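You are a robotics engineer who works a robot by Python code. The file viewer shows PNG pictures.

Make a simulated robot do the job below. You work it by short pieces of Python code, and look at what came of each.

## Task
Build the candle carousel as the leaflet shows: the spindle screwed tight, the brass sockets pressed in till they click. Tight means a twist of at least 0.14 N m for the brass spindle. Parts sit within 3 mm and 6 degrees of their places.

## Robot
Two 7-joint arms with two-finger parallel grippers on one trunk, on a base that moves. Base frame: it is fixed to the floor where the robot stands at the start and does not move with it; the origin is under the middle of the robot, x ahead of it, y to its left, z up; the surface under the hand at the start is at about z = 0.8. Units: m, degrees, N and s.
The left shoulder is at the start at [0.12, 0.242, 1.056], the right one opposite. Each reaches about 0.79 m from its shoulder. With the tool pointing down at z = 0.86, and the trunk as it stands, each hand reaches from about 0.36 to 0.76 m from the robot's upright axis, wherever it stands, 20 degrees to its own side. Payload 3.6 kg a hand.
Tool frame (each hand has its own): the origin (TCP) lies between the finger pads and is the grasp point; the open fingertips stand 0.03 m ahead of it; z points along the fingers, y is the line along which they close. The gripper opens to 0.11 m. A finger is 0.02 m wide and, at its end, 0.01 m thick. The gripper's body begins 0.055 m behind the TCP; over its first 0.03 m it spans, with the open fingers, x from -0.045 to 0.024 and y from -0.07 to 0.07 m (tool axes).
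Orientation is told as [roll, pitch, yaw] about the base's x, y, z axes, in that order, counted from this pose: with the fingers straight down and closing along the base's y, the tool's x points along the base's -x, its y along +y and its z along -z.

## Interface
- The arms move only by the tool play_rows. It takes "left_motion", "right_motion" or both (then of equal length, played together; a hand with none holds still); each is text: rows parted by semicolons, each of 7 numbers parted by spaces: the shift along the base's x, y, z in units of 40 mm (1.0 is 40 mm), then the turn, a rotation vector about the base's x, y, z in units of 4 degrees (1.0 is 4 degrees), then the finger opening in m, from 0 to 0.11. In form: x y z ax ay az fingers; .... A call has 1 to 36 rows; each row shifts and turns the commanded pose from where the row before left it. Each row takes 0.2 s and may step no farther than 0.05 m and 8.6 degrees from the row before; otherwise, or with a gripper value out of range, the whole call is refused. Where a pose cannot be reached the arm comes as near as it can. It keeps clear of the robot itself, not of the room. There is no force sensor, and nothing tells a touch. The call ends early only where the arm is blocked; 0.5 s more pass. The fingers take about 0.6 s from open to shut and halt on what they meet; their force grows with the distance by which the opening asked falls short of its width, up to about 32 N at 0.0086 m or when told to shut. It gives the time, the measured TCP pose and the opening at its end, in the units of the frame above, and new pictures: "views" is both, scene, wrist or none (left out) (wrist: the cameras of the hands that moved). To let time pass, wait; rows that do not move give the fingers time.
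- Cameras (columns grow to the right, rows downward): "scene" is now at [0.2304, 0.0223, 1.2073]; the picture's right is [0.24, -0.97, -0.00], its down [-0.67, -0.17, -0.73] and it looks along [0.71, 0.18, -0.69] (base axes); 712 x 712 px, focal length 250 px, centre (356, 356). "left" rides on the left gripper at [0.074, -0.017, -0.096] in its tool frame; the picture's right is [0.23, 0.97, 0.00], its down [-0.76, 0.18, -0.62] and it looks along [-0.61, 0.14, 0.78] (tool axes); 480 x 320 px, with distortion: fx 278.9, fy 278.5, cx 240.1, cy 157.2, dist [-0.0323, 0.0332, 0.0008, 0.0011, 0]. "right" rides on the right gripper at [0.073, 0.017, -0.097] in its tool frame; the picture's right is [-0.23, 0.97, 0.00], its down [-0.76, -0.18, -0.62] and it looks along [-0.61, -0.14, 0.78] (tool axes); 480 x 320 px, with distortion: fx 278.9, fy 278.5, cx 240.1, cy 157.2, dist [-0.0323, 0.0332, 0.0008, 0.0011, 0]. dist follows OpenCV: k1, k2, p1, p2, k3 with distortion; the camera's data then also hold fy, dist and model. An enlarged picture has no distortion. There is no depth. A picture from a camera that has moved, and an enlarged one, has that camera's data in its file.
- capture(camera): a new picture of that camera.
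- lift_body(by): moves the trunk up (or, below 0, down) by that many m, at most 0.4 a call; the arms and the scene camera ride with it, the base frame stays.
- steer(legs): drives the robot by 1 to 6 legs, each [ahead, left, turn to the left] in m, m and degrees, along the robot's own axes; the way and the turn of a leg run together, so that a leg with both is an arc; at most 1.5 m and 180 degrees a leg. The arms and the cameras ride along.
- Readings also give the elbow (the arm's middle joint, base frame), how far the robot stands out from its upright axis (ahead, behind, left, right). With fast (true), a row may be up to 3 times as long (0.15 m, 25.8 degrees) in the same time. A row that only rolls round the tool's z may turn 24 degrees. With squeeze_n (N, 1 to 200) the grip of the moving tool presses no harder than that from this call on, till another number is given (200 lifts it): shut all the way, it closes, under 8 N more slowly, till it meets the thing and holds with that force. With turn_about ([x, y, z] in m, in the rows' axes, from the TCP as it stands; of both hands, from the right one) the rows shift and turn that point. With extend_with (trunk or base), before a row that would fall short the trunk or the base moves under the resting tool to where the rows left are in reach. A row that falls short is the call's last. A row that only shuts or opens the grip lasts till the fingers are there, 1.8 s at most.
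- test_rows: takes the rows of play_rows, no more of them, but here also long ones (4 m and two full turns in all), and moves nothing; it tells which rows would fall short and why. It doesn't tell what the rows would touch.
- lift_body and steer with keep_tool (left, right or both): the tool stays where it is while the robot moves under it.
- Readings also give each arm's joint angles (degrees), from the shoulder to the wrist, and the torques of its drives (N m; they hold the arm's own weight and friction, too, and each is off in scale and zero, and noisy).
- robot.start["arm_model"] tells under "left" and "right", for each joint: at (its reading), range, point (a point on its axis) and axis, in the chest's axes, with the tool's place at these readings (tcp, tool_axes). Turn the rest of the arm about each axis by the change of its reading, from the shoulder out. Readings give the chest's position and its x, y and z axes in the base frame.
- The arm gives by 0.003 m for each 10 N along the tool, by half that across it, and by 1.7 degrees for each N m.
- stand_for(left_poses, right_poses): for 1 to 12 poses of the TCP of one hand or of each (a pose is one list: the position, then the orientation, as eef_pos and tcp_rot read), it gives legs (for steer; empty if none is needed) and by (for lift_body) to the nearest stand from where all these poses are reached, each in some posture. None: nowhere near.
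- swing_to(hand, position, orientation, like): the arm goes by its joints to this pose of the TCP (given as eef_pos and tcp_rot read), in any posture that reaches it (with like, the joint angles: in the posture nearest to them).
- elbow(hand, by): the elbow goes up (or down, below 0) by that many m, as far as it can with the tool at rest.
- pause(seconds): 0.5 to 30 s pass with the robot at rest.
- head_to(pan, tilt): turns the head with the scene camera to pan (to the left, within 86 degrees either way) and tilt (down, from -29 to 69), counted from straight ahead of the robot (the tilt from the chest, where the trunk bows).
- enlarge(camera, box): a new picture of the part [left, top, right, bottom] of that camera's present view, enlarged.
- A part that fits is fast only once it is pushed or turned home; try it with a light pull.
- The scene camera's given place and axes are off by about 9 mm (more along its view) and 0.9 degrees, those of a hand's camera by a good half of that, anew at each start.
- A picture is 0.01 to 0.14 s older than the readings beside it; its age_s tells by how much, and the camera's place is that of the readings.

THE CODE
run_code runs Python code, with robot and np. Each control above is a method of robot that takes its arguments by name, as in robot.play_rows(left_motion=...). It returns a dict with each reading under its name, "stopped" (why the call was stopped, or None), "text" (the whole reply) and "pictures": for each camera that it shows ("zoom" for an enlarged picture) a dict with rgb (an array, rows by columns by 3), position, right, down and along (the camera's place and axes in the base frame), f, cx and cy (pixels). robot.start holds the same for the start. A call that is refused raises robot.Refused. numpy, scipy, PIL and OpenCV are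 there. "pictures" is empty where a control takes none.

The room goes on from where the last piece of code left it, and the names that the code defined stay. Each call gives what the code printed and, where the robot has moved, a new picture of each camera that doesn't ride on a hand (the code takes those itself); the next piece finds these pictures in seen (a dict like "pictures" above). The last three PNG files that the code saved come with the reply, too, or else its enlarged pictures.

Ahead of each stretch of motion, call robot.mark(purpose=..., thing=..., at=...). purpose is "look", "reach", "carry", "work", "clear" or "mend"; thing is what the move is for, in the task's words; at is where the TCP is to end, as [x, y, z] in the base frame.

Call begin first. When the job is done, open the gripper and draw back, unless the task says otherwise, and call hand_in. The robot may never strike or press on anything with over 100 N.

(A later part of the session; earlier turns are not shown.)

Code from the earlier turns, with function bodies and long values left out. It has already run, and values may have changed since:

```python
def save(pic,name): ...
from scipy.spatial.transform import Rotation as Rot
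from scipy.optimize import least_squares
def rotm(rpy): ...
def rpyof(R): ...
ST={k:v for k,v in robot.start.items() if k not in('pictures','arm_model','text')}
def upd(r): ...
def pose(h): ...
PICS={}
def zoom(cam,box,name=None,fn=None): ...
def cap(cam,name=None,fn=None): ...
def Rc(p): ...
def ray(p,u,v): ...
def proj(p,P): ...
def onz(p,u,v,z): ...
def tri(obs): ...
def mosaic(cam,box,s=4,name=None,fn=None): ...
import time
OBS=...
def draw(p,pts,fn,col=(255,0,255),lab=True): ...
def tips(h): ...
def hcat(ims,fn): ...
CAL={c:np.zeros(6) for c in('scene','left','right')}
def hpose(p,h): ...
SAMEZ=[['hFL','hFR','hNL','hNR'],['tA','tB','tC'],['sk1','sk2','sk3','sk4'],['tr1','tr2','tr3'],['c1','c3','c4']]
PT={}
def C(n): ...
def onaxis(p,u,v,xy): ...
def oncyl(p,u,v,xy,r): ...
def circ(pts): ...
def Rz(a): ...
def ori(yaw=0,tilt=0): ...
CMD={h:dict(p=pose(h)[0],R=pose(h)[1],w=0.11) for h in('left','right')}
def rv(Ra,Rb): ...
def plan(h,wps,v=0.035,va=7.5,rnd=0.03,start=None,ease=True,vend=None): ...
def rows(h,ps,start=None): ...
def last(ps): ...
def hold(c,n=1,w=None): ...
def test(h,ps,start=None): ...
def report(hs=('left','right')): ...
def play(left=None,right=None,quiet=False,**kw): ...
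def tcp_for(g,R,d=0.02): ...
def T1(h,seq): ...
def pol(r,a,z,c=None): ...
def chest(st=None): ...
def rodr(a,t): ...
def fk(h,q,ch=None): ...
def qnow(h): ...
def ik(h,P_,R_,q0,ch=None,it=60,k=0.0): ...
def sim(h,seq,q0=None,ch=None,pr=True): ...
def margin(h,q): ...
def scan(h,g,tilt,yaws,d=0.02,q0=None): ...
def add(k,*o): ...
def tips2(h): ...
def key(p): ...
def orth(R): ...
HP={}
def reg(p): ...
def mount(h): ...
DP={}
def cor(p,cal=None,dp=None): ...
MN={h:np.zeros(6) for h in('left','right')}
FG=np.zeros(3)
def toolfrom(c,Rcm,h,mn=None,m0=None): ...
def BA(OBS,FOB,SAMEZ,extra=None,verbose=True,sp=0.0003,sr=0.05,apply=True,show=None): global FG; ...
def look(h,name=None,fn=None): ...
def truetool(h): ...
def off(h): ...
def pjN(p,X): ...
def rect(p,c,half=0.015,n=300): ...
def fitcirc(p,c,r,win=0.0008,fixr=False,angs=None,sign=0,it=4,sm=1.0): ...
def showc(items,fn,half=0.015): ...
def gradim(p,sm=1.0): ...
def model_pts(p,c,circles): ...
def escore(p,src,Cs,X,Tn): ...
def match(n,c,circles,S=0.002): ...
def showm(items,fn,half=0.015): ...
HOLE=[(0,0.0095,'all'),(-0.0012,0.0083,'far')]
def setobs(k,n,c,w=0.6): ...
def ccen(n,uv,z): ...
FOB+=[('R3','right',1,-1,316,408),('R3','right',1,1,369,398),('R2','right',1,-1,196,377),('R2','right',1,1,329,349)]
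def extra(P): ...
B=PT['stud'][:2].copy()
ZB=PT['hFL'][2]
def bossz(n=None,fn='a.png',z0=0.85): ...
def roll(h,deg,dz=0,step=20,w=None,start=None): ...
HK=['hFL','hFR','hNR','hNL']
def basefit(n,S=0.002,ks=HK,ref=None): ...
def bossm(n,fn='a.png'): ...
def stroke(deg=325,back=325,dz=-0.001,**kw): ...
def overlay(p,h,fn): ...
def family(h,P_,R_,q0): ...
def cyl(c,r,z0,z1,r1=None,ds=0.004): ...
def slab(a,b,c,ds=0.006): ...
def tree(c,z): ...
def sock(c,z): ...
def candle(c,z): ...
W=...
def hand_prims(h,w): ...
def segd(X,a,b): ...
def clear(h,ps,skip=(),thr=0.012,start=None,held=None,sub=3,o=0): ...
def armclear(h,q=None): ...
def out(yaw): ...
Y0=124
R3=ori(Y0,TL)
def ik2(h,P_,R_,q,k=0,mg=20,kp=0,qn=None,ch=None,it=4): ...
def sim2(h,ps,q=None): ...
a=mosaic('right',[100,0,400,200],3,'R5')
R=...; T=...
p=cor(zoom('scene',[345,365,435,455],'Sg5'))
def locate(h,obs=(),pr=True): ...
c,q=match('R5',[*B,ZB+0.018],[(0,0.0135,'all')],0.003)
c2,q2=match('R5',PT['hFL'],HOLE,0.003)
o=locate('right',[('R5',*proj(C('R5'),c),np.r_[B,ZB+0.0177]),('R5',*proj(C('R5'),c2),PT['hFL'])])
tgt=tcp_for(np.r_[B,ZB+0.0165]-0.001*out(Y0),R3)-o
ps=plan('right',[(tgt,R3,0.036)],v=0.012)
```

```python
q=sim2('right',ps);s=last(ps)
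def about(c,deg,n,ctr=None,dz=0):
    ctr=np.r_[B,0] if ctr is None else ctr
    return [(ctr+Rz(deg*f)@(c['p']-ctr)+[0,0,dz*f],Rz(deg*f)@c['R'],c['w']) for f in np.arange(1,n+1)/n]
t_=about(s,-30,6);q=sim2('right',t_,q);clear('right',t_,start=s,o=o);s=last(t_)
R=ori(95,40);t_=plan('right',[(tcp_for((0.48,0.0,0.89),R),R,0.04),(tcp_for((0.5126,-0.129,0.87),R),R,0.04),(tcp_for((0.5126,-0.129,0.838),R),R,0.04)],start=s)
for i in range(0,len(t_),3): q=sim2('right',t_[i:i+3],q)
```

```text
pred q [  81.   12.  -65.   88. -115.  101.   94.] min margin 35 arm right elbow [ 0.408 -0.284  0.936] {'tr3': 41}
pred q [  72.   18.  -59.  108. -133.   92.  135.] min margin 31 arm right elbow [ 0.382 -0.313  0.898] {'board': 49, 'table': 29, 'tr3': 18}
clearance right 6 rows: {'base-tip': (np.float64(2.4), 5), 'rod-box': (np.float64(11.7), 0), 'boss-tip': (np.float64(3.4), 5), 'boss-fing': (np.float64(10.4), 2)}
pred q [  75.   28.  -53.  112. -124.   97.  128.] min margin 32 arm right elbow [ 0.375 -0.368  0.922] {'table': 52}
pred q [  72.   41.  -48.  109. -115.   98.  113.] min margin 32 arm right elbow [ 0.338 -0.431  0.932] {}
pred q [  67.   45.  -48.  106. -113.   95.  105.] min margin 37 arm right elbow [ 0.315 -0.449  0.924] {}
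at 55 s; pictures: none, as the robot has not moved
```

```python
robot.mark(purpose='reach',thing='boss of the brass spindle',at=tgt.tolist())
r=robot.elbow(hand='right',by=0.09);upd(r);print(r['stopped']);report(['right']);armclear('right')
mosaic('right',[190,15,280,100],4,'R6');c,q=match('R6',[*B,ZB+0.018],[(0,0.0135,'all')],0.004);print(c,q)
o=locate('right',[('R6',*proj(C('R6'),c),np.r_[B,ZB+0.0177])])
tgt=tcp_for(np.r_[B,ZB+0.0168]-0.001*out(Y0),R3)-o
ps=plan('right',[(tgt,R3,0.036)],v=0.012)
r=play(right=ps)
mosaic('right',[150,40,350,190],3,'R7');c,q=match('R7',[*B,ZB+0.018],[(0,0.0135,'all')],0.003);print(c,q)
o=locate('right');T,R=truetool('right')
draw(C('R7'),{'g':T+R@[0,0,0.02],'boss':[*B,ZB+0.018],'r':[*B,0.87]},'a.png');
p=cor(zoom('scene',[345,385,415,455],'Sg6'));draw(p,{'B':[*B,ZB+0.018]},'b.png');
```

```text
None
right t 56.4 [0.4739 0.0614 0.8932] [-0.1, -39.7, 123.7] w 0.0445 err mm [-1.6  2.  -0.1] deg [-0.21 -0.23 -0.36] 
   q [103.3, 17.3, -88.6, 89.9, -82.4, 78.8, 99.7] tau [14.65, -0.2, 8.71, 0.28, 0.41, 0.09, 0.05]
arm right elbow [ 0.427 -0.307  1.04 ] {}
[0.4674 0.0737 0.8495] 3.03
locate right off mm [-1.67  1.2   0.35] deg [-0.13 -0.16 -0.33] res [0.07 0.02]
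right t 57.7 [0.4727 0.0617 0.8644] [0.1, -39.9, 123.6] w 0.0364 err mm [-1.7 -0.7  1.2] deg [-0.13  0.01 -0.34] 
   q [100.3, 17.0, -90.0, 89.4, -83.8, 76.5, 99.0] tau [14.14, -1.51, 8.46, 0.41, 0.4, 0.02, 0.08]
[0.467  0.0735 0.8495] 2.11
locate right off mm [-1.54 -0.72  0.91] deg [-0.11 -0.01 -0.31] res []
at 58 s; pictures: scene, a.png, b.png
```

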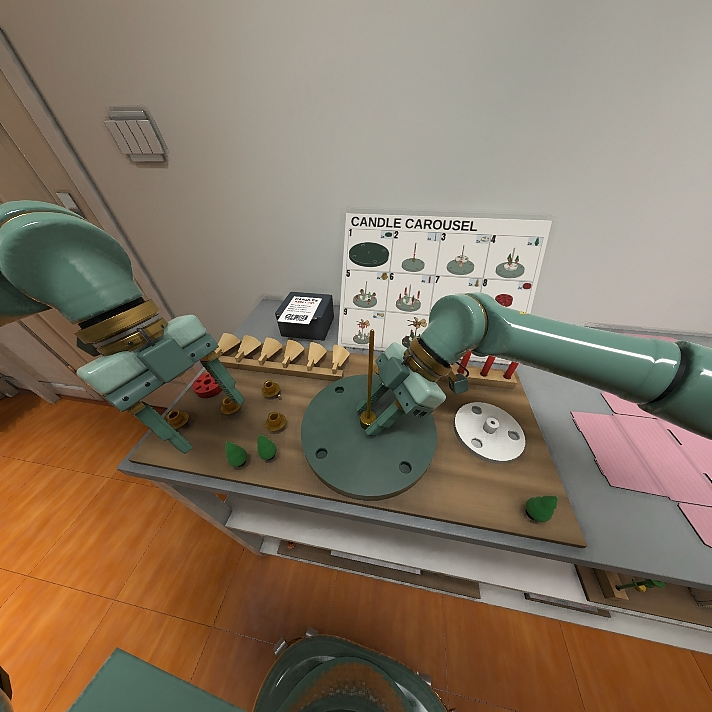

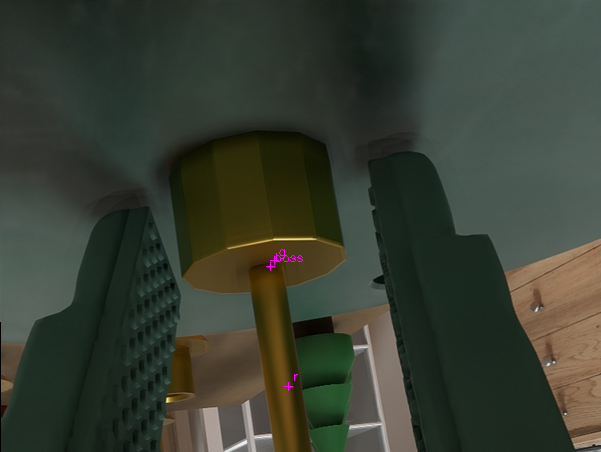

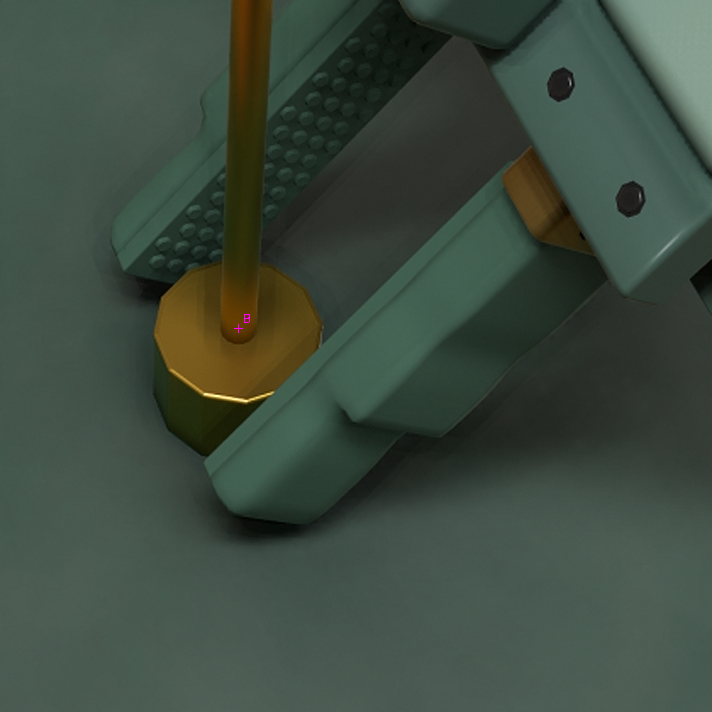

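```python
def facet(fn='a.png'):
    p=zoom('scene',[345,395,405,455],'tmp');q=C('tmp');ph=np.arange(0,30,0.25);s=[]
    Cs=np.array([[B[0]+a,B[1]+b,ZB+0.01765] for a in np.arange(-0.0006,0.00061,0.00015) for b in np.arange(-0.0006,0.00061,0.00015)]);cb=[]
    for a in ph:
        V=np.array([[0.0138*np.cos(t),0.0138*np.sin(t),0] for t in np.radians(a+30*np.arange(13))]);f=np.linspace(0.04,.96,10)
        X=np.vstack([V[i]+(V[i+1]-V[i])*f[:,None] for i in range(12)]);Tn=np.repeat((V[1:]-V[:-1])/0.007,10,0);m=(X[:,1]>-0.004)
        e=escore(q,p,Cs,X[m],Tn[m]);s.append(e.max());cb.append(Cs[e.argmax()])
    i=np.argmax(s);print('facet',ph[i],'centre',np.round((cb[i][:2]-B)*1000,2))
    if fn: save(p,fn)
    mosaic('scene',[310,372,428,490],6,'tmp2');print('base',basefit('tmp2',ks=['hFL','hNR','hNL'])[:3])
facet(None)
robot.mark(purpose='work',thing='brass spindle',at=CMD['right']['p'].tolist())
c=CMD['right'];p1=c['p']+[0.0002,0.0011,-0.0004]
r=play(right=[(p1,c['R'],0.031),(p1,c['R'],0.0)],squeeze_n=12);o=locate('right');facet(None)
r=play(right=about(CMD['right'],-10,4,np.r_[B,0]-o));locate('right');facet()
```

```text
facet 18.0 centre [0.  0.3]
base (array([0.466 , 0.0735]), np.float64(0.028649237853959918), np.float64(5.800444377320434e-05))
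right t 58.8 [0.4733 0.0634 0.8637] [0.3, -40.0, 123.6] w 0.0271 err mm [-1.3 -0.1  0.9] deg [-0.13  0.19 -0.21] 
   q [100.2, 16.7, -90.0, 89.0, -83.7, 76.6, 98.9] tau [14.26, 0.11, 8.04, 0.06, -0.02, -0.25, 0.15]
locate right off mm [-1.2  -0.43  0.26] deg [-0.12  0.21 -0.25] res []
facet 19.5 centre [0.  0.3]
base (array([0.4659, 0.0734]), np.float64(0.02841705038281695), np.float64(6.225193092136184e-05))
right t 60.0 [0.4709 0.0636 0.8638] [0.2, -40.1, 114.0] w 0.027 err mm [-1.8  1.2  1. ] deg [0.03 0.18 0.13] 
   q [99.5, 20.0, -89.5, 95.7, -87.6, 68.9, 114.5] tau [15.04, -0.68, 9.1, 0.51, 0.37, -0.27, 0.32]
locate right off mm [-1.37  0.42  0.59] deg [0.04 0.16 0.1 ] res []
facet 10.75 centre [0.  0.3]
base (array([0.4659, 0.0735]), np.float64(0.023147696850896113), np.float64(7.682332044089274e-05))
at 60 s; pictures: scene, a.png
```

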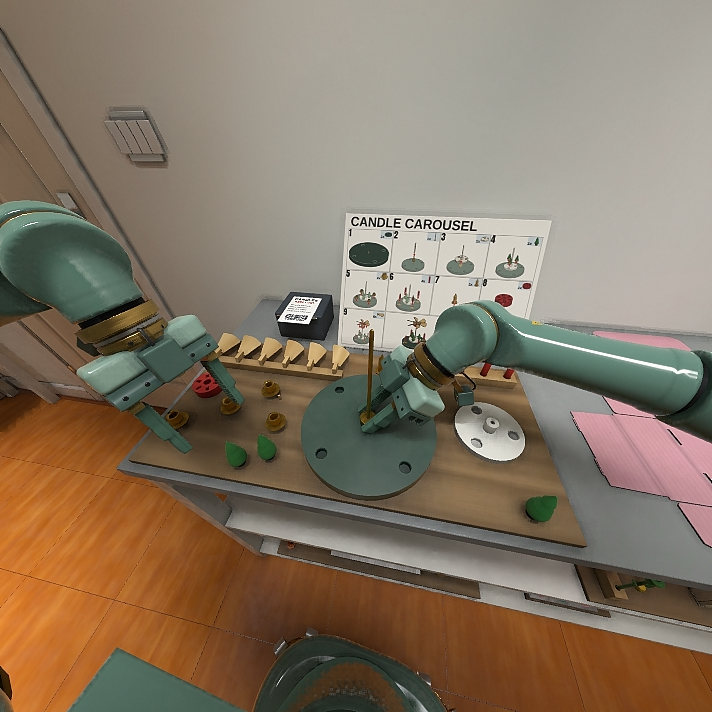

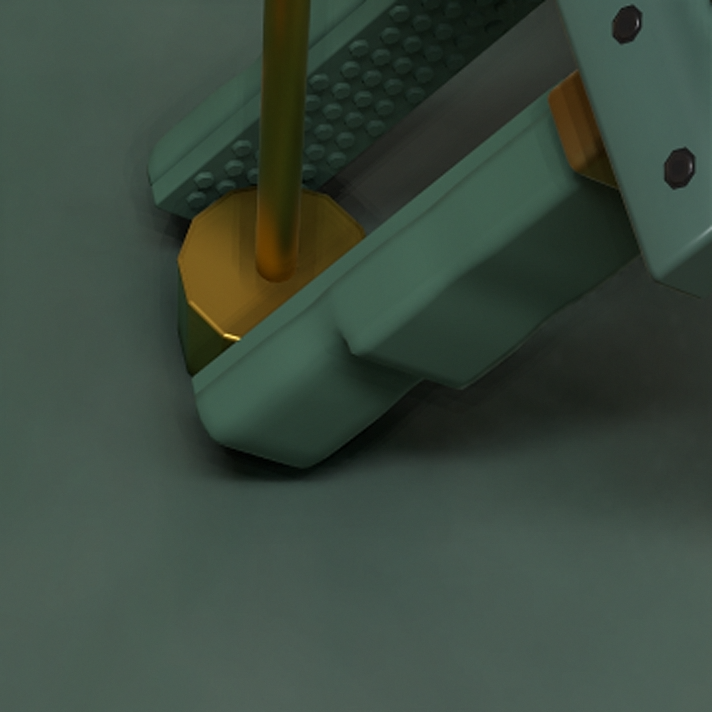

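```python
r=play(right=about(CMD['right'],-6,3,np.r_[B,0]-o));locate('right');facet()
```

```text
right t 60.8 [0.4699 0.0627 0.8636] [-0.1, -40.3, 108.1] w 0.0272 err mm [-1.6  0.8  0.8] deg [0.31 0.02 0.04] 
   q [99.3, 21.7, -89.6, 99.5, -91.0, 64.6, 124.5] tau [13.0, -0.59, 8.11, -0.08, 0.2, 0.06, 0.2]
locate right off mm [-0.93  0.71  0.1 ] deg [0.26 0.04 0.14] res []
facet 7.25 centre [0.  0.3]
base (array([0.4659, 0.0734]), np.float64(0.00776857380152849), np.float64(5.9761266140413716e-05))
at 61 s; pictures: scene, a.png
```

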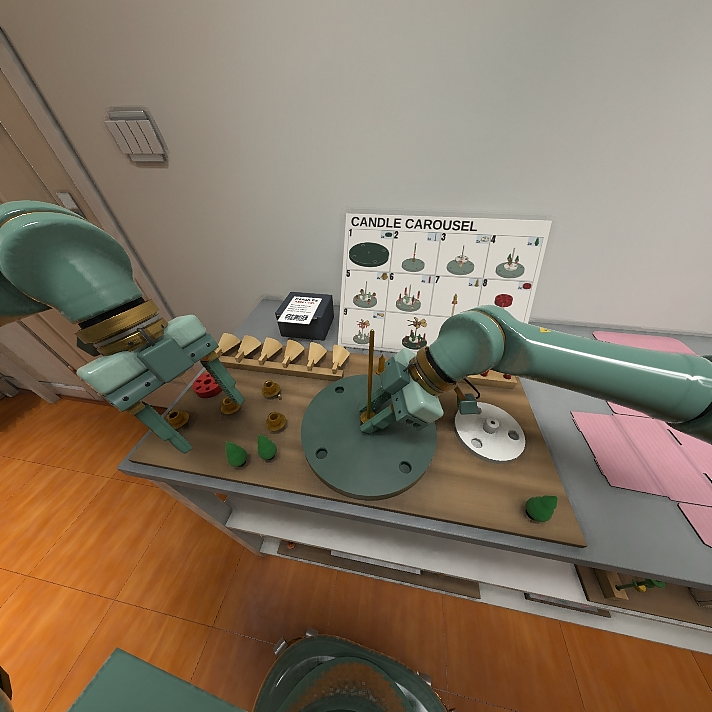

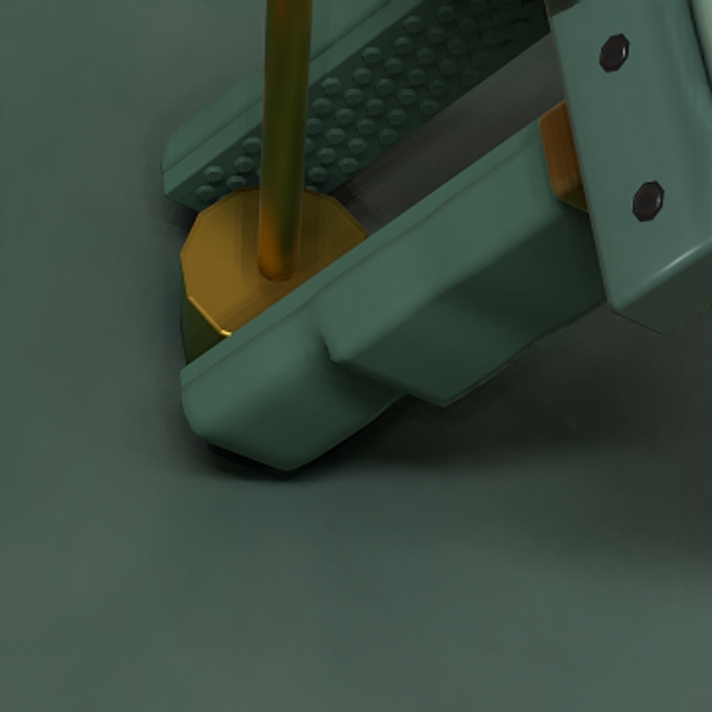

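```python
r=play(right=about(CMD['right'],-7,4,np.r_[B,0]-o),squeeze_n=18);locate('right');facet()
```

```text
right t 61.9 [0.4684 0.062  0.8647] [0.1, -40.3, 101.1] w 0.0271 err mm [-1.6  0.5  1.9] deg [0.28 0.13 0.16] 
   q [99.4, 23.2, -90.1, 103.9, -96.4, 60.4, 137.3] tau [14.23, -0.66, 9.04, 0.36, 0.42, -0.07, 0.21]
locate right off mm [-1.75  0.29  1.16] deg [0.24 0.11 0.11] res []
facet 1.0 centre [0.  0.3]
base (array([0.4659, 0.0734]), np.float64(0.012279087589062054), np.float64(5.899495702297447e-05))
at 62 s; pictures: scene, a.png
```

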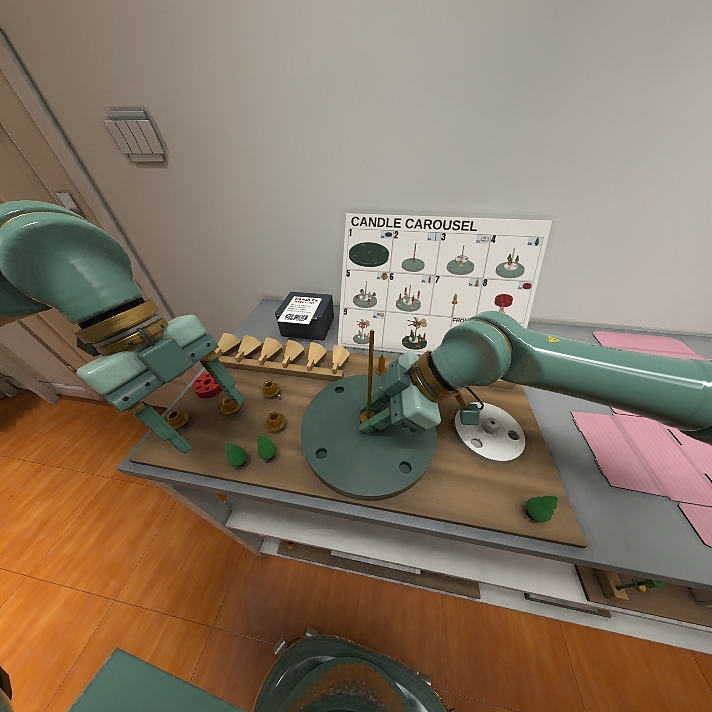

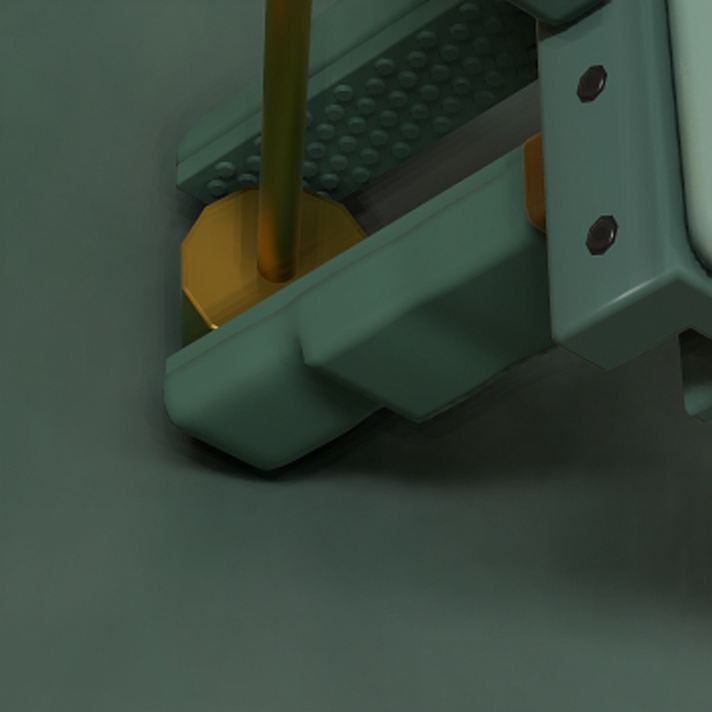

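```python
for i in range(2):
    r=play(right=about(CMD['right'],-6,4,np.r_[B,0]-o));locate('right');facet()
```

```text
right t 63.0 [0.4677 0.0615 0.8642] [-0.1, -40.3, 95.8] w 0.0273 err mm [-1.   0.3  1.4] deg [ 0.31 -0.05  0.74] 
   q [99.5, 24.2, -90.6, 107.1, -101.7, 57.8, 147.7] tau [12.81, 0.9, 7.57, 0.76, 0.08, -0.01, 0.36]
locate right off mm [-1.21  0.63  0.99] deg [ 0.31 -0.09  0.71] res []
facet 27.75 centre [0.15 0.3 ]
base (array([0.4659, 0.0735]), np.float64(0.012510523115338297), np.float64(5.4747836710934e-05))
right t 64.2 [0.4652 0.0618 0.8636] [0.0, -40.0, 89.2] w 0.0274 err mm [-2.1  0.6  0.8] deg [-0.   0.   0.2] 
   q [99.8, 24.8, -91.2, 110.7, -109.6, 56.5, 160.9] tau [12.42, -1.02, 7.87, 1.59, 0.5, 0.07, 0.2]
locate right off mm [-1.06  0.72  0.39] deg [0.03 0.   0.15] res []
facet 29.25 centre [0.15 0.3 ]
base (array([0.4659, 0.0734]), np.float64(-0.00523344580113349), np.float64(6.993766841296295e-05))
at 64 s; pictures: scene, a.png
```

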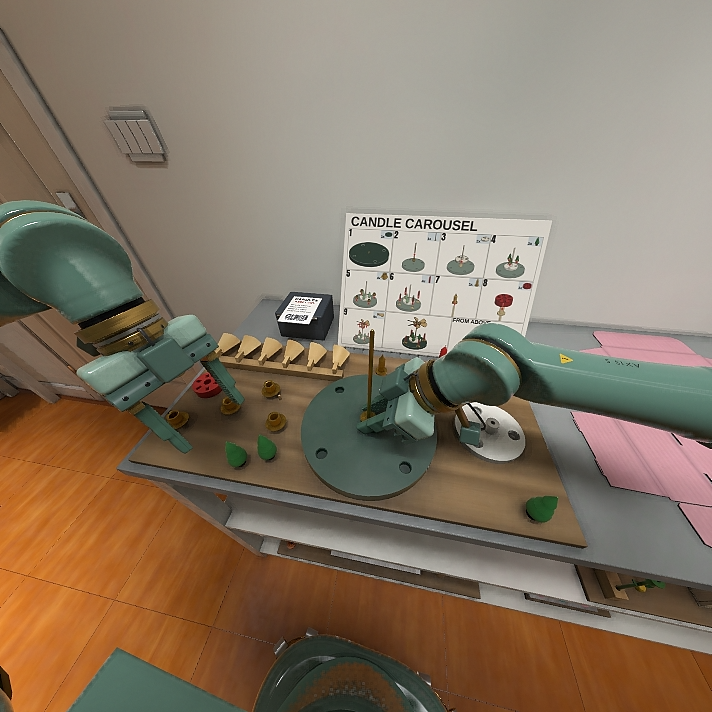

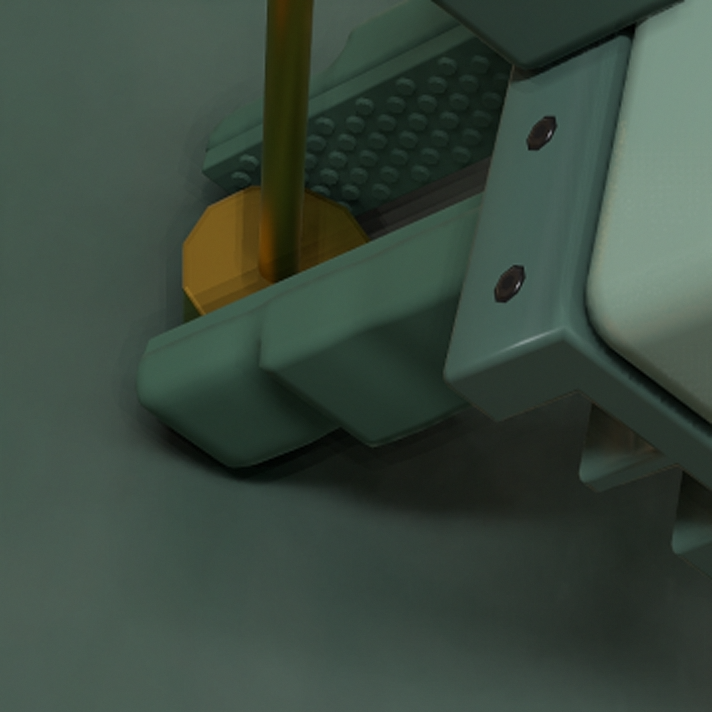

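```python
ctt=np.mean([PT[k] for k in('tA','tB','tC')],0);print(ctt,PT['tH'],[round(np.degrees(np.arctan2(*(PT[k]-ctt)[1::-1])),1) for k in('tA','tB','tC')],[np.linalg.norm(PT[k]-ctt) for k in('tA','tB','tC')])
print([round(np.degrees(np.arctan2(*(PT[k][:2]-B)[::-1])),1) for k in HK])
ZT=ctt[2];RT=ori(116,40);o=np.array([-0.0012,0.0005,0.0005])
c=CMD['right'];a=[(c['p'],c['R'],0.04)];R1=ori(96,40)
ps=a+plan('right',[(tcp_for(np.r_[B,0.885]+0.035*out(90),R1),R1,0.04),(tcp_for(np.r_[ctt[:2],0.885]-0.03*out(110),RT),RT,0.04),(tcp_for(np.r_[ctt[:2],ZT+0.04],RT)-o,RT,0.038)],start=last(a),v=0.03)
clear('right',ps);print(test('right',ps));sim2('right',ps)
ps2=plan('right',[(tcp_for(np.r_[ctt[:2],ZT+0.0168],RT),RT,0.03)],start=last(ps));clear('right',ps2,start=last(ps),thr=0.025)
```

```text
[ 0.5125 -0.129   0.8231] [ 0.5126 -0.1291  0.8418] [np.float64(25.9), np.float64(145.8), np.float64(-94.2)] [np.float64(0.0389265330292418), np.float64(0.03889145521488789), np.float64(0.03895433873943844)]
[np.float64(49.9), np.float64(-40.1), np.float64(-130.1), np.float64(139.9)]
clearance right 11 rows: {'base-tip': (np.float64(2.0), 0), 'rod-tip': (np.float64(2.2), 0), 'rod-fing': (np.float64(2.6), 0), 'boss-tip': (np.float64(-5.1), 0), 'boss-fing': (np.float64(5.0), 0), 'tt-tip': (np.float64(10.5), 10)}
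every row is in reach
pred q [103.  46. -90.  94. -80.  88.  80.] min margin 12 arm right elbow [ 0.359 -0.445  1.04 ] {}
clearance right 3 rows: {'tt-tip': (np.float64(2.8), 2), 'tt-fing': (np.float64(11.8), 2), 'board-tip': (np.float64(14.8), 2)}
at 64 s; pictures: scene
```

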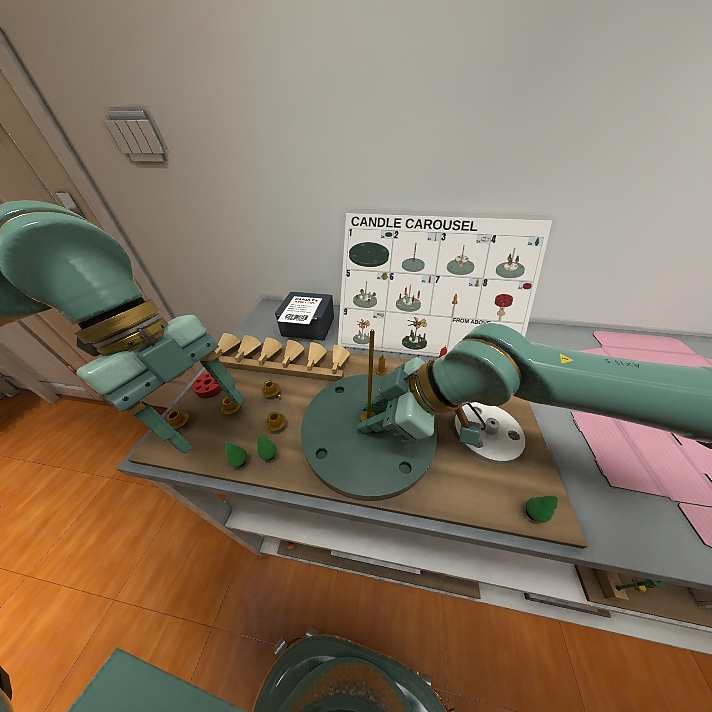

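```python
robot.mark(purpose='reach',thing='turntable',at=ps[-1][0].tolist())
r=play(right=ps,squeeze_n=200);armclear('right')
locate('right');mosaic('right',[90,0,400,170],3,'R8')
ms={k:match('R8',PT[k],HOLE,0.003) for k in('tA','tB','tC')};hb=match('R8',np.r_[ctt[:2],PT['tH'][2]],[(0,0.01,'all'),(0,0.00366,'all')],0.003)
print({k:(np.round((v[0]-PT[k])*1000,1),v[1]) for k,v in ms.items()},hb)
T,R=truetool('right')
draw(C('R8'),{'g':T+R@[0,0,0.02],'hub':PT['tH'],**{k:PT[k] for k in ms},'m':hb[0]},'a.png');
bossm('Sb13','b.png');
```

```text
right t 67.2 [ 0.5175 -0.1421  0.8782] [-0.2, -39.9, 115.8] w 0.039 err mm [-1.9 -1.1  0.3] deg [-0.02 -0.18 -0.33] 
   q [102.2, 46.4, -90.0, 94.6, -80.5, 87.4, 80.3] tau [13.94, -1.03, 8.17, 0.41, 0.47, 0.11, 0.12]
arm right elbow [ 0.355 -0.449  1.039] {}
locate right off mm [-2.21 -1.43  0.35] deg [-0.05 -0.14 -0.26] res []
{'tA': (array([ 1.6, -1.2,  0. ]), 2.34), 'tB': (array([ 1.9, -1.4,  0. ]), 2.53), 'tC': (array([ 1.6, -0.7,  0. ]), 2.25)} (array([ 0.514 , -0.1297,  0.8418]), 2.94)
base shift mm [-0.19  0.06] turn -0.0 fit 0.06 | boss top above base mm 17.75 facet 29.5
at 67 s; pictures: scene, a.png, b.png
```

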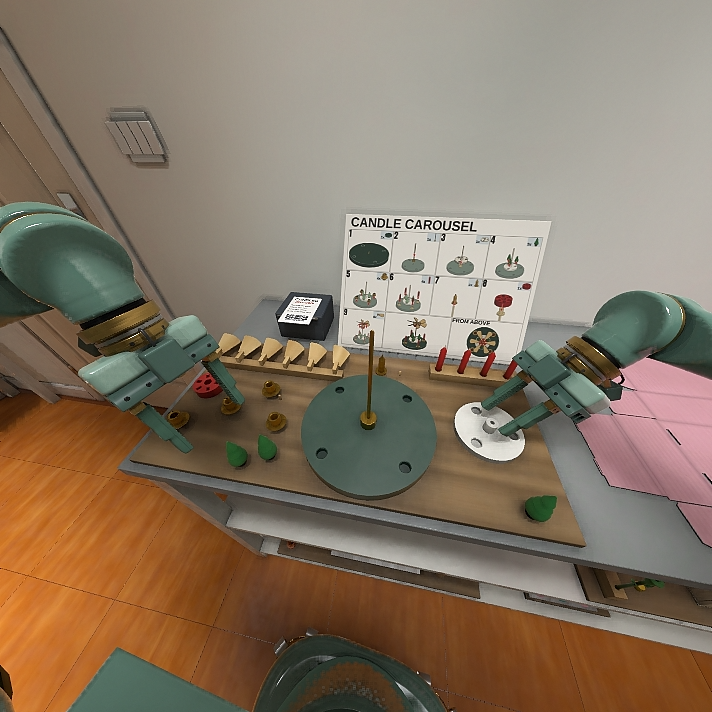

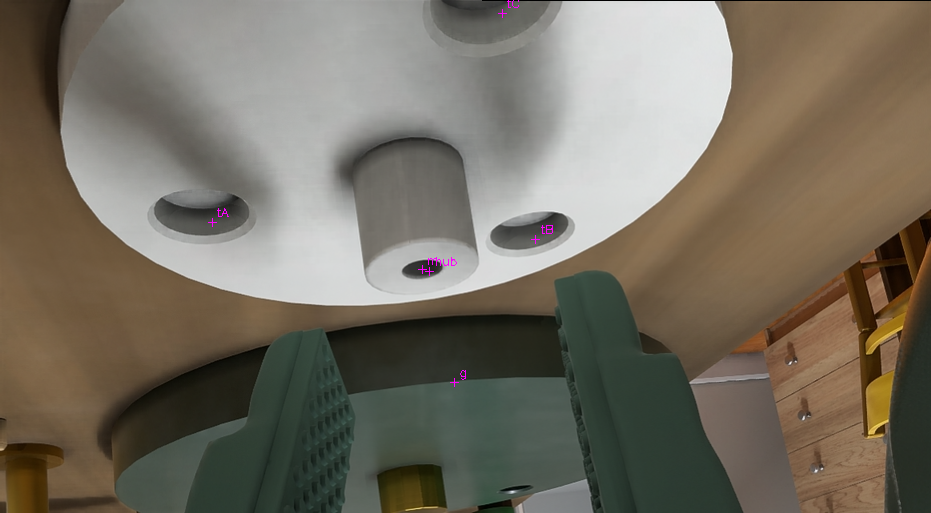

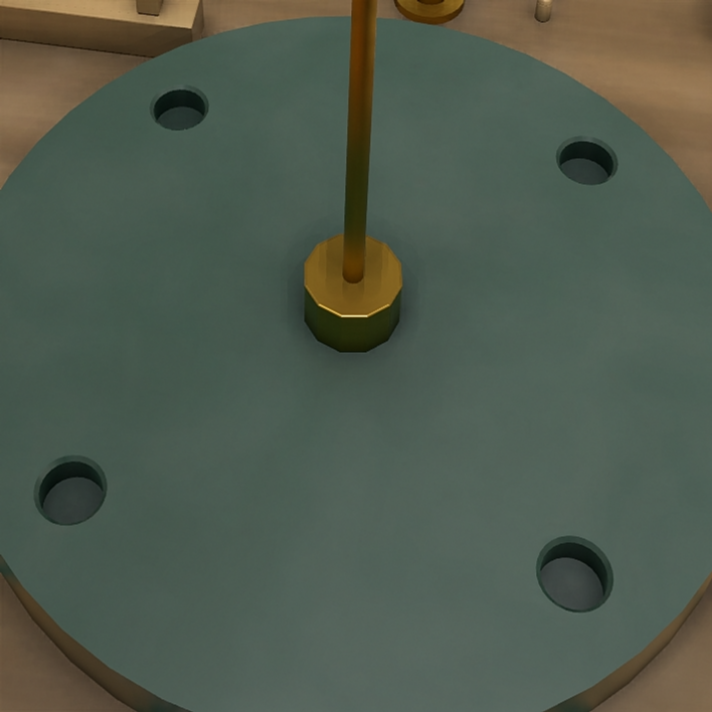

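```python
def prior(k,M0=None):
    if k[0]=='scene': return np.zeros(6)
    c,Rcm,T,R=HP[k];t0_,Rm=M0 or mount(k[0]);return np.r_[Rcm.T@(T-c-Rcm@t0_)/2,Rcm.T@rv(Rcm@Rm,R)/2]
def BA(OBS,FOB,SAMEZ,extra=None,verbose=True,sp=0.0005,sr=0.06,apply=True):
    global FG
    names=list(OBS);cams=['scene','left','right'];hs=['left','right']
    keys=sorted({key(PICS[o[0]]) for k in names for o in OBS[k]}|{key(PICS[f[0]]) for f in FOB});nk=len(keys);M0={h:mount(h) for h in hs}
    PR={k:prior(k,M0.get(k[0])) for k in keys}
    x0=np.concatenate([CAL[c] for c in cams]+[MN[h] for h in hs]+[FG]+[DP.get(k,PR[k]) for k in keys]+[PT[k] if k in PT else tri([(cor(PICS[o[0]]),o[1],o[2]) for o in OBS[k]])[0] for k in names]);o0=33+6*nk
    pn=sorted({o[0] for k in names for o in OBS[k]}|{f[0] for f in FOB});pi={n:i for i,n in enumerate(pn)}
    pos=np.array([PICS[n]['position'] for n in pn]);RR=np.array([Rc(PICS[n]) for n in pn]);ff=np.array([PICS[n]['f'] for n in pn]);cc=np.array([[PICS[n]['cx'],PICS[n]['cy']] for n in pn])
    ci=np.array([cams.index(PICS[n]['cam']) for n in pn]);ki=np.array([keys.index(key(PICS[n])) for n in pn])
    ol=[(k,o) for k in names for o in OBS[k]];oi=np.array([pi[o[0]] for k,o in ol]);op=np.array([names.index(k) for k,o in ol]);ouv=np.array([o[1:3] for k,o in ol],float);ow=np.array([o[3] if len(o)>3 else 1 for k,o in ol])
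    sg=np.array([[0.00012]*3+[np.radians(0.012)]*3 if k[0]=='scene' else [sp]*3+[np.radians(sr)]*3 for k in keys]);PRa=np.array([PR[k] for k in keys])
    def res(x,det=False):
        cal=x[:18].reshape(3,6);mn={h:x[18+6*i:24+6*i] for i,h in enumerate(hs)};fg=x[30:33];dp=x[33:o0].reshape(-1,6);X=x[o0:].reshape(-1,3);P=dict(zip(names,X))
        c=cal[ci]+dp[ki];p2=pos+np.einsum('nij,nj->ni',RR,c[:,:3]);R2=RR@Rot.from_rotvec(c[:,3:]).as_matrix()
        def pj(i,Y): c=np.einsum('nji,nj->ni',R2[i],Y-p2[i]);return cc[i]+ff[i,None]*c[:,:2]/c[:,2:],c[:,2]
        e,d=pj(oi,X[op]);e=e-ouv;s=np.hypot(0.7*ow,ff[oi]*0.0001/d);r=list((e/s[:,None]).ravel());D={}
        if det: D={(k,o[0]):np.round(e[j]/ff[oi[j]]*d[j]*1000,2) for j,(k,o) in enumerate(ol)}
        tp={};Y=[]
        for n,h,sx,sy,u,v in FOB:
            k=(h,PICS[n]['st']['t'])
            if k not in tp:
                c_,Rcm,_,_=HP[k];dd=dp[keys.index(k)] if k in keys else prior(k,M0[h]);tp[k]=toolfrom(c_+Rcm@dd[:3],Rcm@Rot.from_rotvec(dd[3:]).as_matrix(),h,mn,M0[h])
            T,R=tp[k];Y.append(T+R@np.array([sx*(0.01+fg[0]),sy*(PICS[n]['st'][h+'_width']/2+fg[1]),0.03+fg[2]]))
        fi=np.array([pi[f[0]] for f in FOB]);e,d=pj(fi,np.array(Y));e=(e-np.array([f[4:6] for f in FOB]))/ff[fi,None]*d[:,None]
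        r+=list((e/np.array([0.0002 if PICS[f[0]]['cam']==f[1] else 0.0004 for f in FOB])[:,None]).ravel())
        if det: D.update({(f[1],f[2],f[3],f[0]):np.round(e[j]*1000,2) for j,f in enumerate(FOB)})
        for h in hs:
            n=len([k for k in HP if k[0]==h]);r+=list(mn[h][:3]/(0.0009/np.sqrt(n)))+list(mn[h][3:]/np.radians(0.12/np.sqrt(n)))
        r+=list(((dp-PRa)/sg).ravel())
        for grp in SAMEZ:
            z=[P[k][2] for k in grp if k in P];r+=[(a-np.mean(z))/0.0001 for a in z]
        for i,c in enumerate(cams):
            s=1 if c=='scene' else .55;r+=list(cal[i][:3]/(0.007*s))+list(cal[i][3:]/np.radians(0.7*s))
        r+=list(fg/np.array([0.0005,0.0007,0.0005]))
        if extra: r+=list(extra(P))
        return (np.array(r),D,dict(zip(cams,cal)),P,fg,mn,dict(zip(keys,dp))) if det else np.array(r)
    s=least_squares(res,x0,x_scale=0.001,loss='soft_l1',f_scale=2.,max_nfev=25,ftol=1e-4)
    r,D,cal,P,fg,mn,dp=res(s.x,True)
    sd=np.sqrt(np.diag(np.linalg.pinv(s.jac.T@s.jac)))
    if apply: CAL.update(cal);PT.update(P);MN.update(mn);DP.update(dp);FG=fg
    print('cost',round(s.cost,1),'n',len(r),'fg',fg*1000)
    if verbose:
        for i,c in enumerate(cams): print(c,cal[c][:3]*1000,np.degrees(cal[c][3:]),'sd',np.round(sd[6*i:6*i+3]*1000,2),np.round(np.degrees(sd[6*i+3:6*i+6]),2))
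        for k in keys:
            if k[0]!='scene': print(k,np.round((dp[k]-PR[k])[:3]*1000,2),np.round(np.degrees((dp[k]-PR[k])[3:]),2))
        for h in hs: print('mn',h,np.round(mn[h][:3]*1000,2),np.round(np.degrees(mn[h][3:]),2))
        for i,k in enumerate(names): print(k,P[k],np.round(sd[o0+3*i:o0+3+3*i]*1000,1),[(o[0],D[(k,o[0])].tolist()) for o in OBS[k] if np.abs(D[(k,o[0])]).max()>0.45])
        print([(k,v.tolist()) for k,v in D.items() if len(k)==4 and np.abs(v).max()>0.3])
    return P
for k in('tA','tB','tC'): setobs(k,'R8',ms[k][0],1 if k!='tC' else 2)
setobs('tH','R8',hb[0],1)
for n in('R5','R6','R7','Sb13'): setobs('bossF',n,match(n,[*B,ZB+0.0177],[(0,0.0135,'all')],0.003)[0],1.5)
setobs('hFL','R5',match('R5',PT['hFL'],HOLE,0.003)[0],1.5)
for k in HK: setobs(k,'Sb13',match('Sb13',PT[k],HOLE,0.002)[0])
FOB+=[('R8','right',1,-1,324,329),('R8','right',1,1,555,279),('R5','right',1,-1,277,332),('R5','right',1,1,542,276)]
def extra(P):
    c=np.mean([P[k] for k in HK],0);t=np.mean([P[k] for k in('tA','tB','tC')],0)
    return np.r_[(P['stud']-c)[:2]/0.00005,(P['bossF']-c)[:2]/0.00005,(P['tH']-t)[:2]/0.00005,(P['hFL']+P['hNR']-P['hFR']-P['hNL'])[:2]/0.0001,(P['rodtip']-P['boss'])[:2]/0.0002,[(np.linalg.norm(P[k]-c)-0.092)/0.0002 for k in HK]]
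t0=time.time();P=BA(OBS,FOB,SAMEZ,extra);print(time.time()-t0,off('right'))
```

```text
cost 61.9 n 416 fg [-0.3534  0.8281  0.0543]
scene [-7.0619 -4.023   0.2268] [ 0.4541 -0.9083 -0.162 ] sd [0.57 0.62 0.47] [0.07 0.07 0.05]
left [1.1415 6.1159 0.7684] [-0.3138  0.5082 -0.1623] sd [0.45 0.57 0.51] [0.08 0.08 0.07]
right [-0.3046 -0.1814 -0.7389] [-0.2177  0.4998 -0.2999] sd [0.26 0.39 0.42] [0.08 0.07 0.06]
('left', 0.0) [-0.39  0.26  0.17] [-0.01  0.01 -0.03]
('left', 8.1) [ 0.35 -0.5  -0.09] [ 0.02 -0.01  0.01]
('right', 0.0) [-0.41  0.12 -0.25] [-0.06 -0.02  0.04]
('right', 8.1) [-0.51  0.26  0.29] [ 0.01 -0.04 -0.03]
('right', 9.7) [ 0.2  -0.69 -0.4 ] [ 0.06  0.01 -0.02]
('right', 12.9) [ 0.01  0.1  -0.34] [-0.    0.02 -0.01]
('right', 55.2) [0.12 0.13 0.17] [-0.01  0.01  0.  ]
('right', 56.4) [-0.06  0.07  0.02] [-0. -0. -0.]
('right', 57.7) [-0.25 -0.26 -0.03] [ 0.01 -0.01 -0.  ]
('right', 67.2) [0.08 0.01 0.15] [-0.01  0.01  0.  ]
mn left [-0.06 -0.31  0.07] [ 0.   -0.01 -0.02]
mn right [-0.09 -0.02 -0.04] [-0. -0. -0.]
hFL [0.5257 0.1437 0.8311] [0.3 0.3 0.5] []
hFR [0.5368 0.0141 0.8311] [0.3 0.3 0.5] []
hNL [0.396  0.1326 0.8311] [0.3 0.3 0.5] []
hNR [0.4072 0.003  0.8311] [0.3 0.3 0.5] []
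stud [0.4664 0.0733 0.8432] [0.3 0.3 0.6] [('S0', [0.06, 0.54]), ('S1', [-0.16, 0.49])]
tA [ 0.548  -0.1121  0.8225] [0.4 0.4 0.5] []
tB [ 0.4807 -0.1072  0.8225] [0.3 0.3 0.5] []
tC [ 0.5101 -0.1679  0.8225] [0.4 0.4 0.5] []
tH [ 0.5129 -0.1291  0.8415] [0.3 0.3 0.5] []
sk1 [0.4968 0.2776 0.8408] [0.6 0.6 0.6] [('S0', [-0.71, 0.48])]
sk2 [0.4328 0.2334 0.8408] [0.4 0.4 0.6] [('L0', [-0.45, 0.8])]
sk3 [0.4428 0.3306 0.8408] [0.5 0.5 0.6] []
sk4 [0.3924 0.4054 0.8408] [0.5 0.6 0.6] []
tr1 [0.3793 0.2175 0.8767] [0.3 0.4 0.5] [('L0', [-0.22, -0.62])]
tr2 [0.3576 0.2576 0.8766] [0.4 0.4 0.5] []
tr3 [ 0.3953 -0.175   0.8767] [0.4 0.4 0.5] []
captip [0.6123 0.077  0.8612] [0.3 0.3 0.6] [('S0', [0.85, -0.15]), ('L0', [0.3, 0.59]), ('S1', [0.25, -0.58])]
boss [0.6133 0.036  0.8281] [0.3 0.3 0.6] []
c1 [ 0.6296 -0.0406  0.8976] [0.4 0.4 0.6] [('S0', [0.82, -0.99]), ('S1', [0.45, -1.12])]
c3 [ 0.6379 -0.1304  0.8977] [0.5 0.5 0.6] [('S0', [0.33, -1.34]), ('S1', [0.96, -0.88])]
c4 [ 0.6411 -0.1749  0.8976] [0.5 0.5 0.6] [('S0', [-0.42, -0.49])]
peg [0.4886 0.2554 0.8234] [1.  0.7 1.7] []
rodtip [0.6132 0.0361 1.0108] [0.4 0.3 0.6] []
boss3 [0.466  0.0724 0.8696] [0.5 0.3 1. ] []
bossF [0.4664 0.0734 0.8489] [0.3 0.3 0.5] []
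[(('left', 1, 1, 'Sf1'), [-0.83, 0.35]), (('left', 1, -1, 'Sf1'), [0.26, 0.45]), (('right', -1, -1, 'Sf2'), [-0.62, -0.53]), (('right', 1, 1, 'Sf2'), [0.42, 0.12]), (('right', 1, -1, 'R8'), [-0.35, -0.21])]
2.835266590118408 (array([-0.0023, -0.001 ,  0.0004]), array([-0.0318, -0.1384, -0.2584]))
at 67 s; pictures: none, as the robot has not moved
```

```python
B=PT['bossF'][:2].copy();ZB=PT['hFL'][2];ctt=PT['tH'][:2].copy();ZT=PT['tA'][2];Z0=0.8101;ZTIP=1.0316
o=off('right')[0]
tgt=tcp_for(np.r_[ctt,ZT+0.0166]-0.001*out(116),RT)-o
ps=plan('right',[(tgt,RT,0.028)],v=0.012)
robot.mark(purpose='reach',thing='turntable',at=tgt.tolist())
r=play(right=ps+hold(last(ps),1,0.0))
locate('right');T,R=truetool('right');print('hub in tool',R.T@(np.r_[ctt,0.8415]-T))
mosaic('right',[100,0,400,170],3,'R9','a.png');
```

```text
right t 68.8 [ 0.5179 -0.1381  0.855 ] [0.2, -40.0, 115.7] w 0.0183 err mm [-2.6  0.7  1. ] deg [-0.07  0.14 -0.17] 
   q [99.8, 45.2, -90.6, 93.1, -81.0, 85.5, 79.5] tau [13.76, 0.03, 7.76, 0.12, 0.43, 0.16, 0.04]
locate right off mm [-1.47  0.4   1.08] deg [-0.06  0.18 -0.2 ] res []
hub in tool [0.0003 0.0014 0.0174]
at 69 s; pictures: scene, a.png
```

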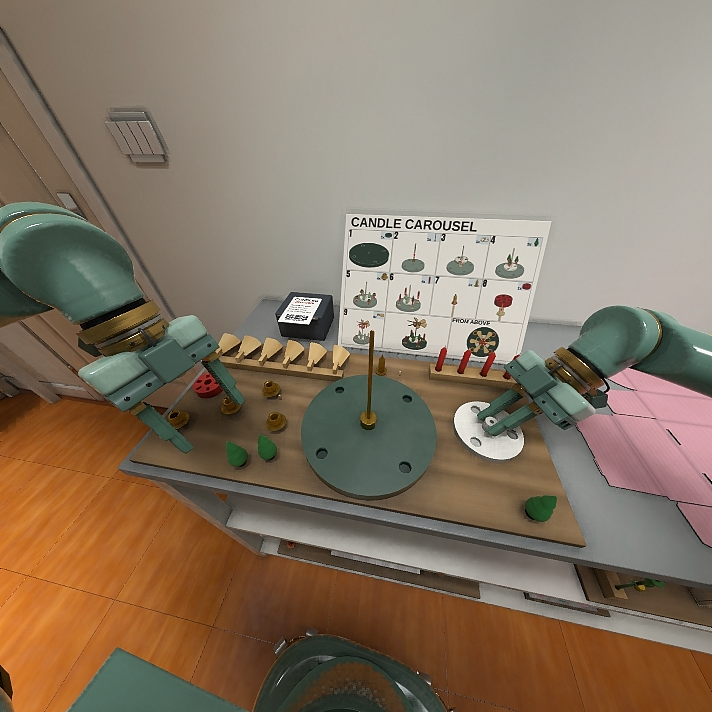

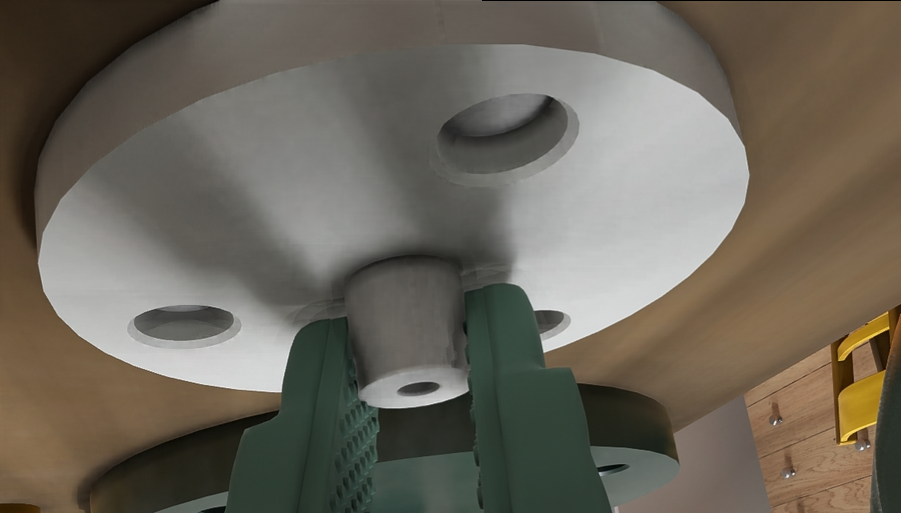

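```python
p=cor(zoom('scene',[352,315,392,355],'Stip'));draw(p,{'t':[*B,ZTIP],'t2':[*B,ZTIP-0.02]},'b.png')
T,R=truetool('right');HUB=np.array([0.0003,0.0,0.0174]);UP=R.T@[0,0,1.]   # hub top and up-axis in the tool frame
RP=ori(95,40)
def tcp_at(X,R,loc): return np.array(X,float)-R@loc
o=np.array([-0.0012,0.0003,0.0003]);p0=CMD['right']['p']
hov=tcp_at(np.r_[B,ZTIP+0.0314+0.006],RP,HUB)-o
ps=plan('right',[(p0+[0,0,0.05],None,None),(hov+[0.02,-0.10,0.012],ori(103,40),None),(hov+[0,0,0.012],RP,None),(hov,RP,None)],v=0.035,rnd=0.035)
W.pop('tt',None);W['rod']=cyl(B,0.003,ZB+0.018,ZTIP,ds=0.003)
e1=np.cross(UP,[0,1,0]);cb=HUB-UP*0.0252
disc=[(cb-0.05*(np.cos(a)*e1+np.sin(a)*np.array([0,1,0])),cb+0.05*(np.cos(a)*e1+np.sin(a)*np.array([0,1,0])),0.0063) for a in np.radians(np.arange(0,180,12))]
clear('right',ps,held=(0.02,disc),skip=('board',),thr=0.02);print(test('right',ps));sim2('right',ps)
```

```text
clearance right 13 rows: {'table-held': (np.float64(15.0), 0), 'rod-held': (np.float64(5.6), 12)}
every row is in reach
pred q [124.  21. -80.  98. -82.  76. 143.] min margin 29 arm right elbow [ 0.405 -0.329  1.152] {}
at 69 s; pictures: scene, b.png
```

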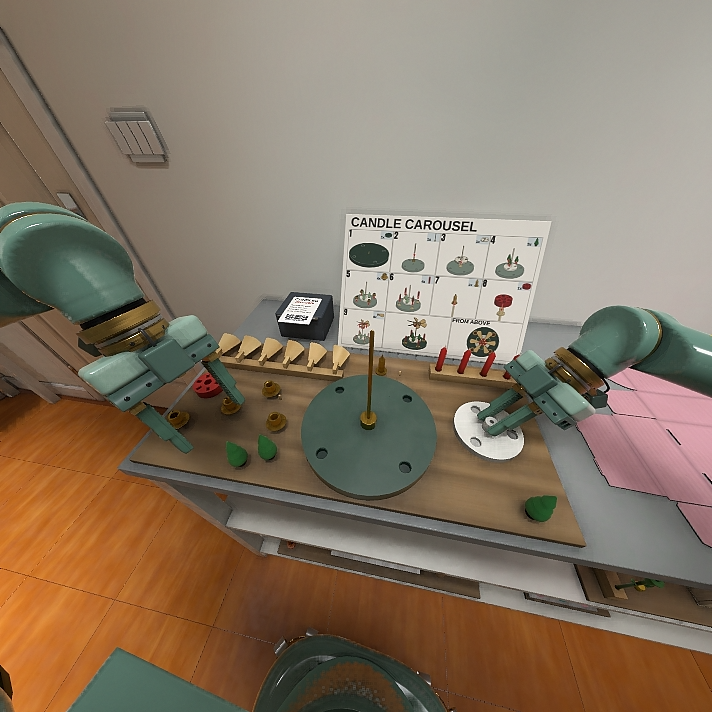

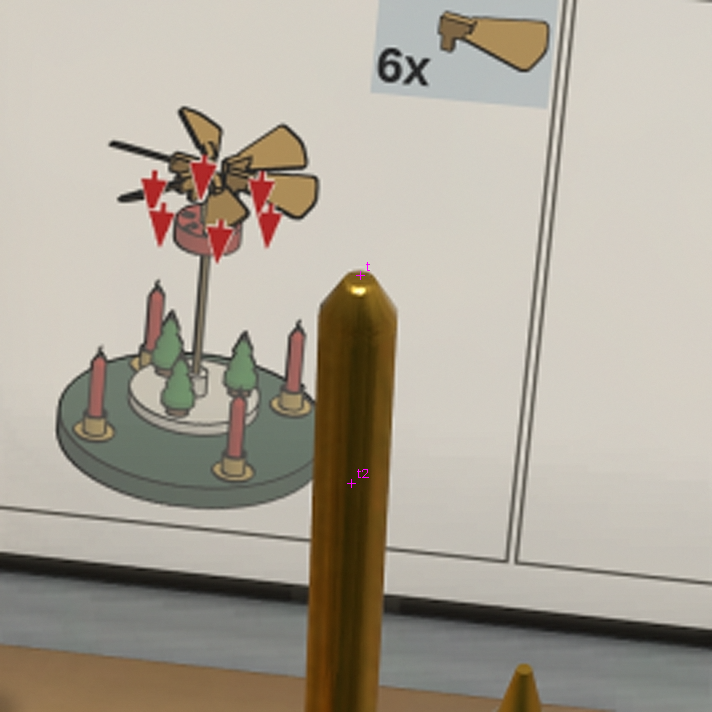

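```python
robot.mark(purpose='carry',thing='turntable',at=hov.tolist())
r=play(right=ps);armclear('right');locate('right');T,R=truetool('right');print('hub',(T+R@HUB-np.r_[B,ZTIP])*1000)
mosaic('right',[100,0,400,170],3,'R10','a.png');
p=cor(mosaic('scene',[305,265,445,385],5,'S10'));draw(p,{'t':[*B,ZTIP],'hub':T+R@HUB},'b.png');
```

```text
right t 71.8 [0.4658 0.0616 1.0826] [0.5, -39.8, 94.6] w 0.0183 err mm [-2.8 -0.5  0.4] deg [-0.23  0.37 -0.08] 
   q [124.0, 21.4, -79.8, 98.3, -82.1, 76.6, 143.2] tau [13.83, 0.97, 8.11, -2.35, 0.3, -0.18, 0.02]
arm right elbow [ 0.405 -0.33   1.152] {}
locate right off mm [-2.23 -0.7   0.68] deg [-0.18  0.34 -0.04] res []
hub [-1.107  -1.0469 37.7506]
at 72 s; pictures: scene, a.png, b.png
```

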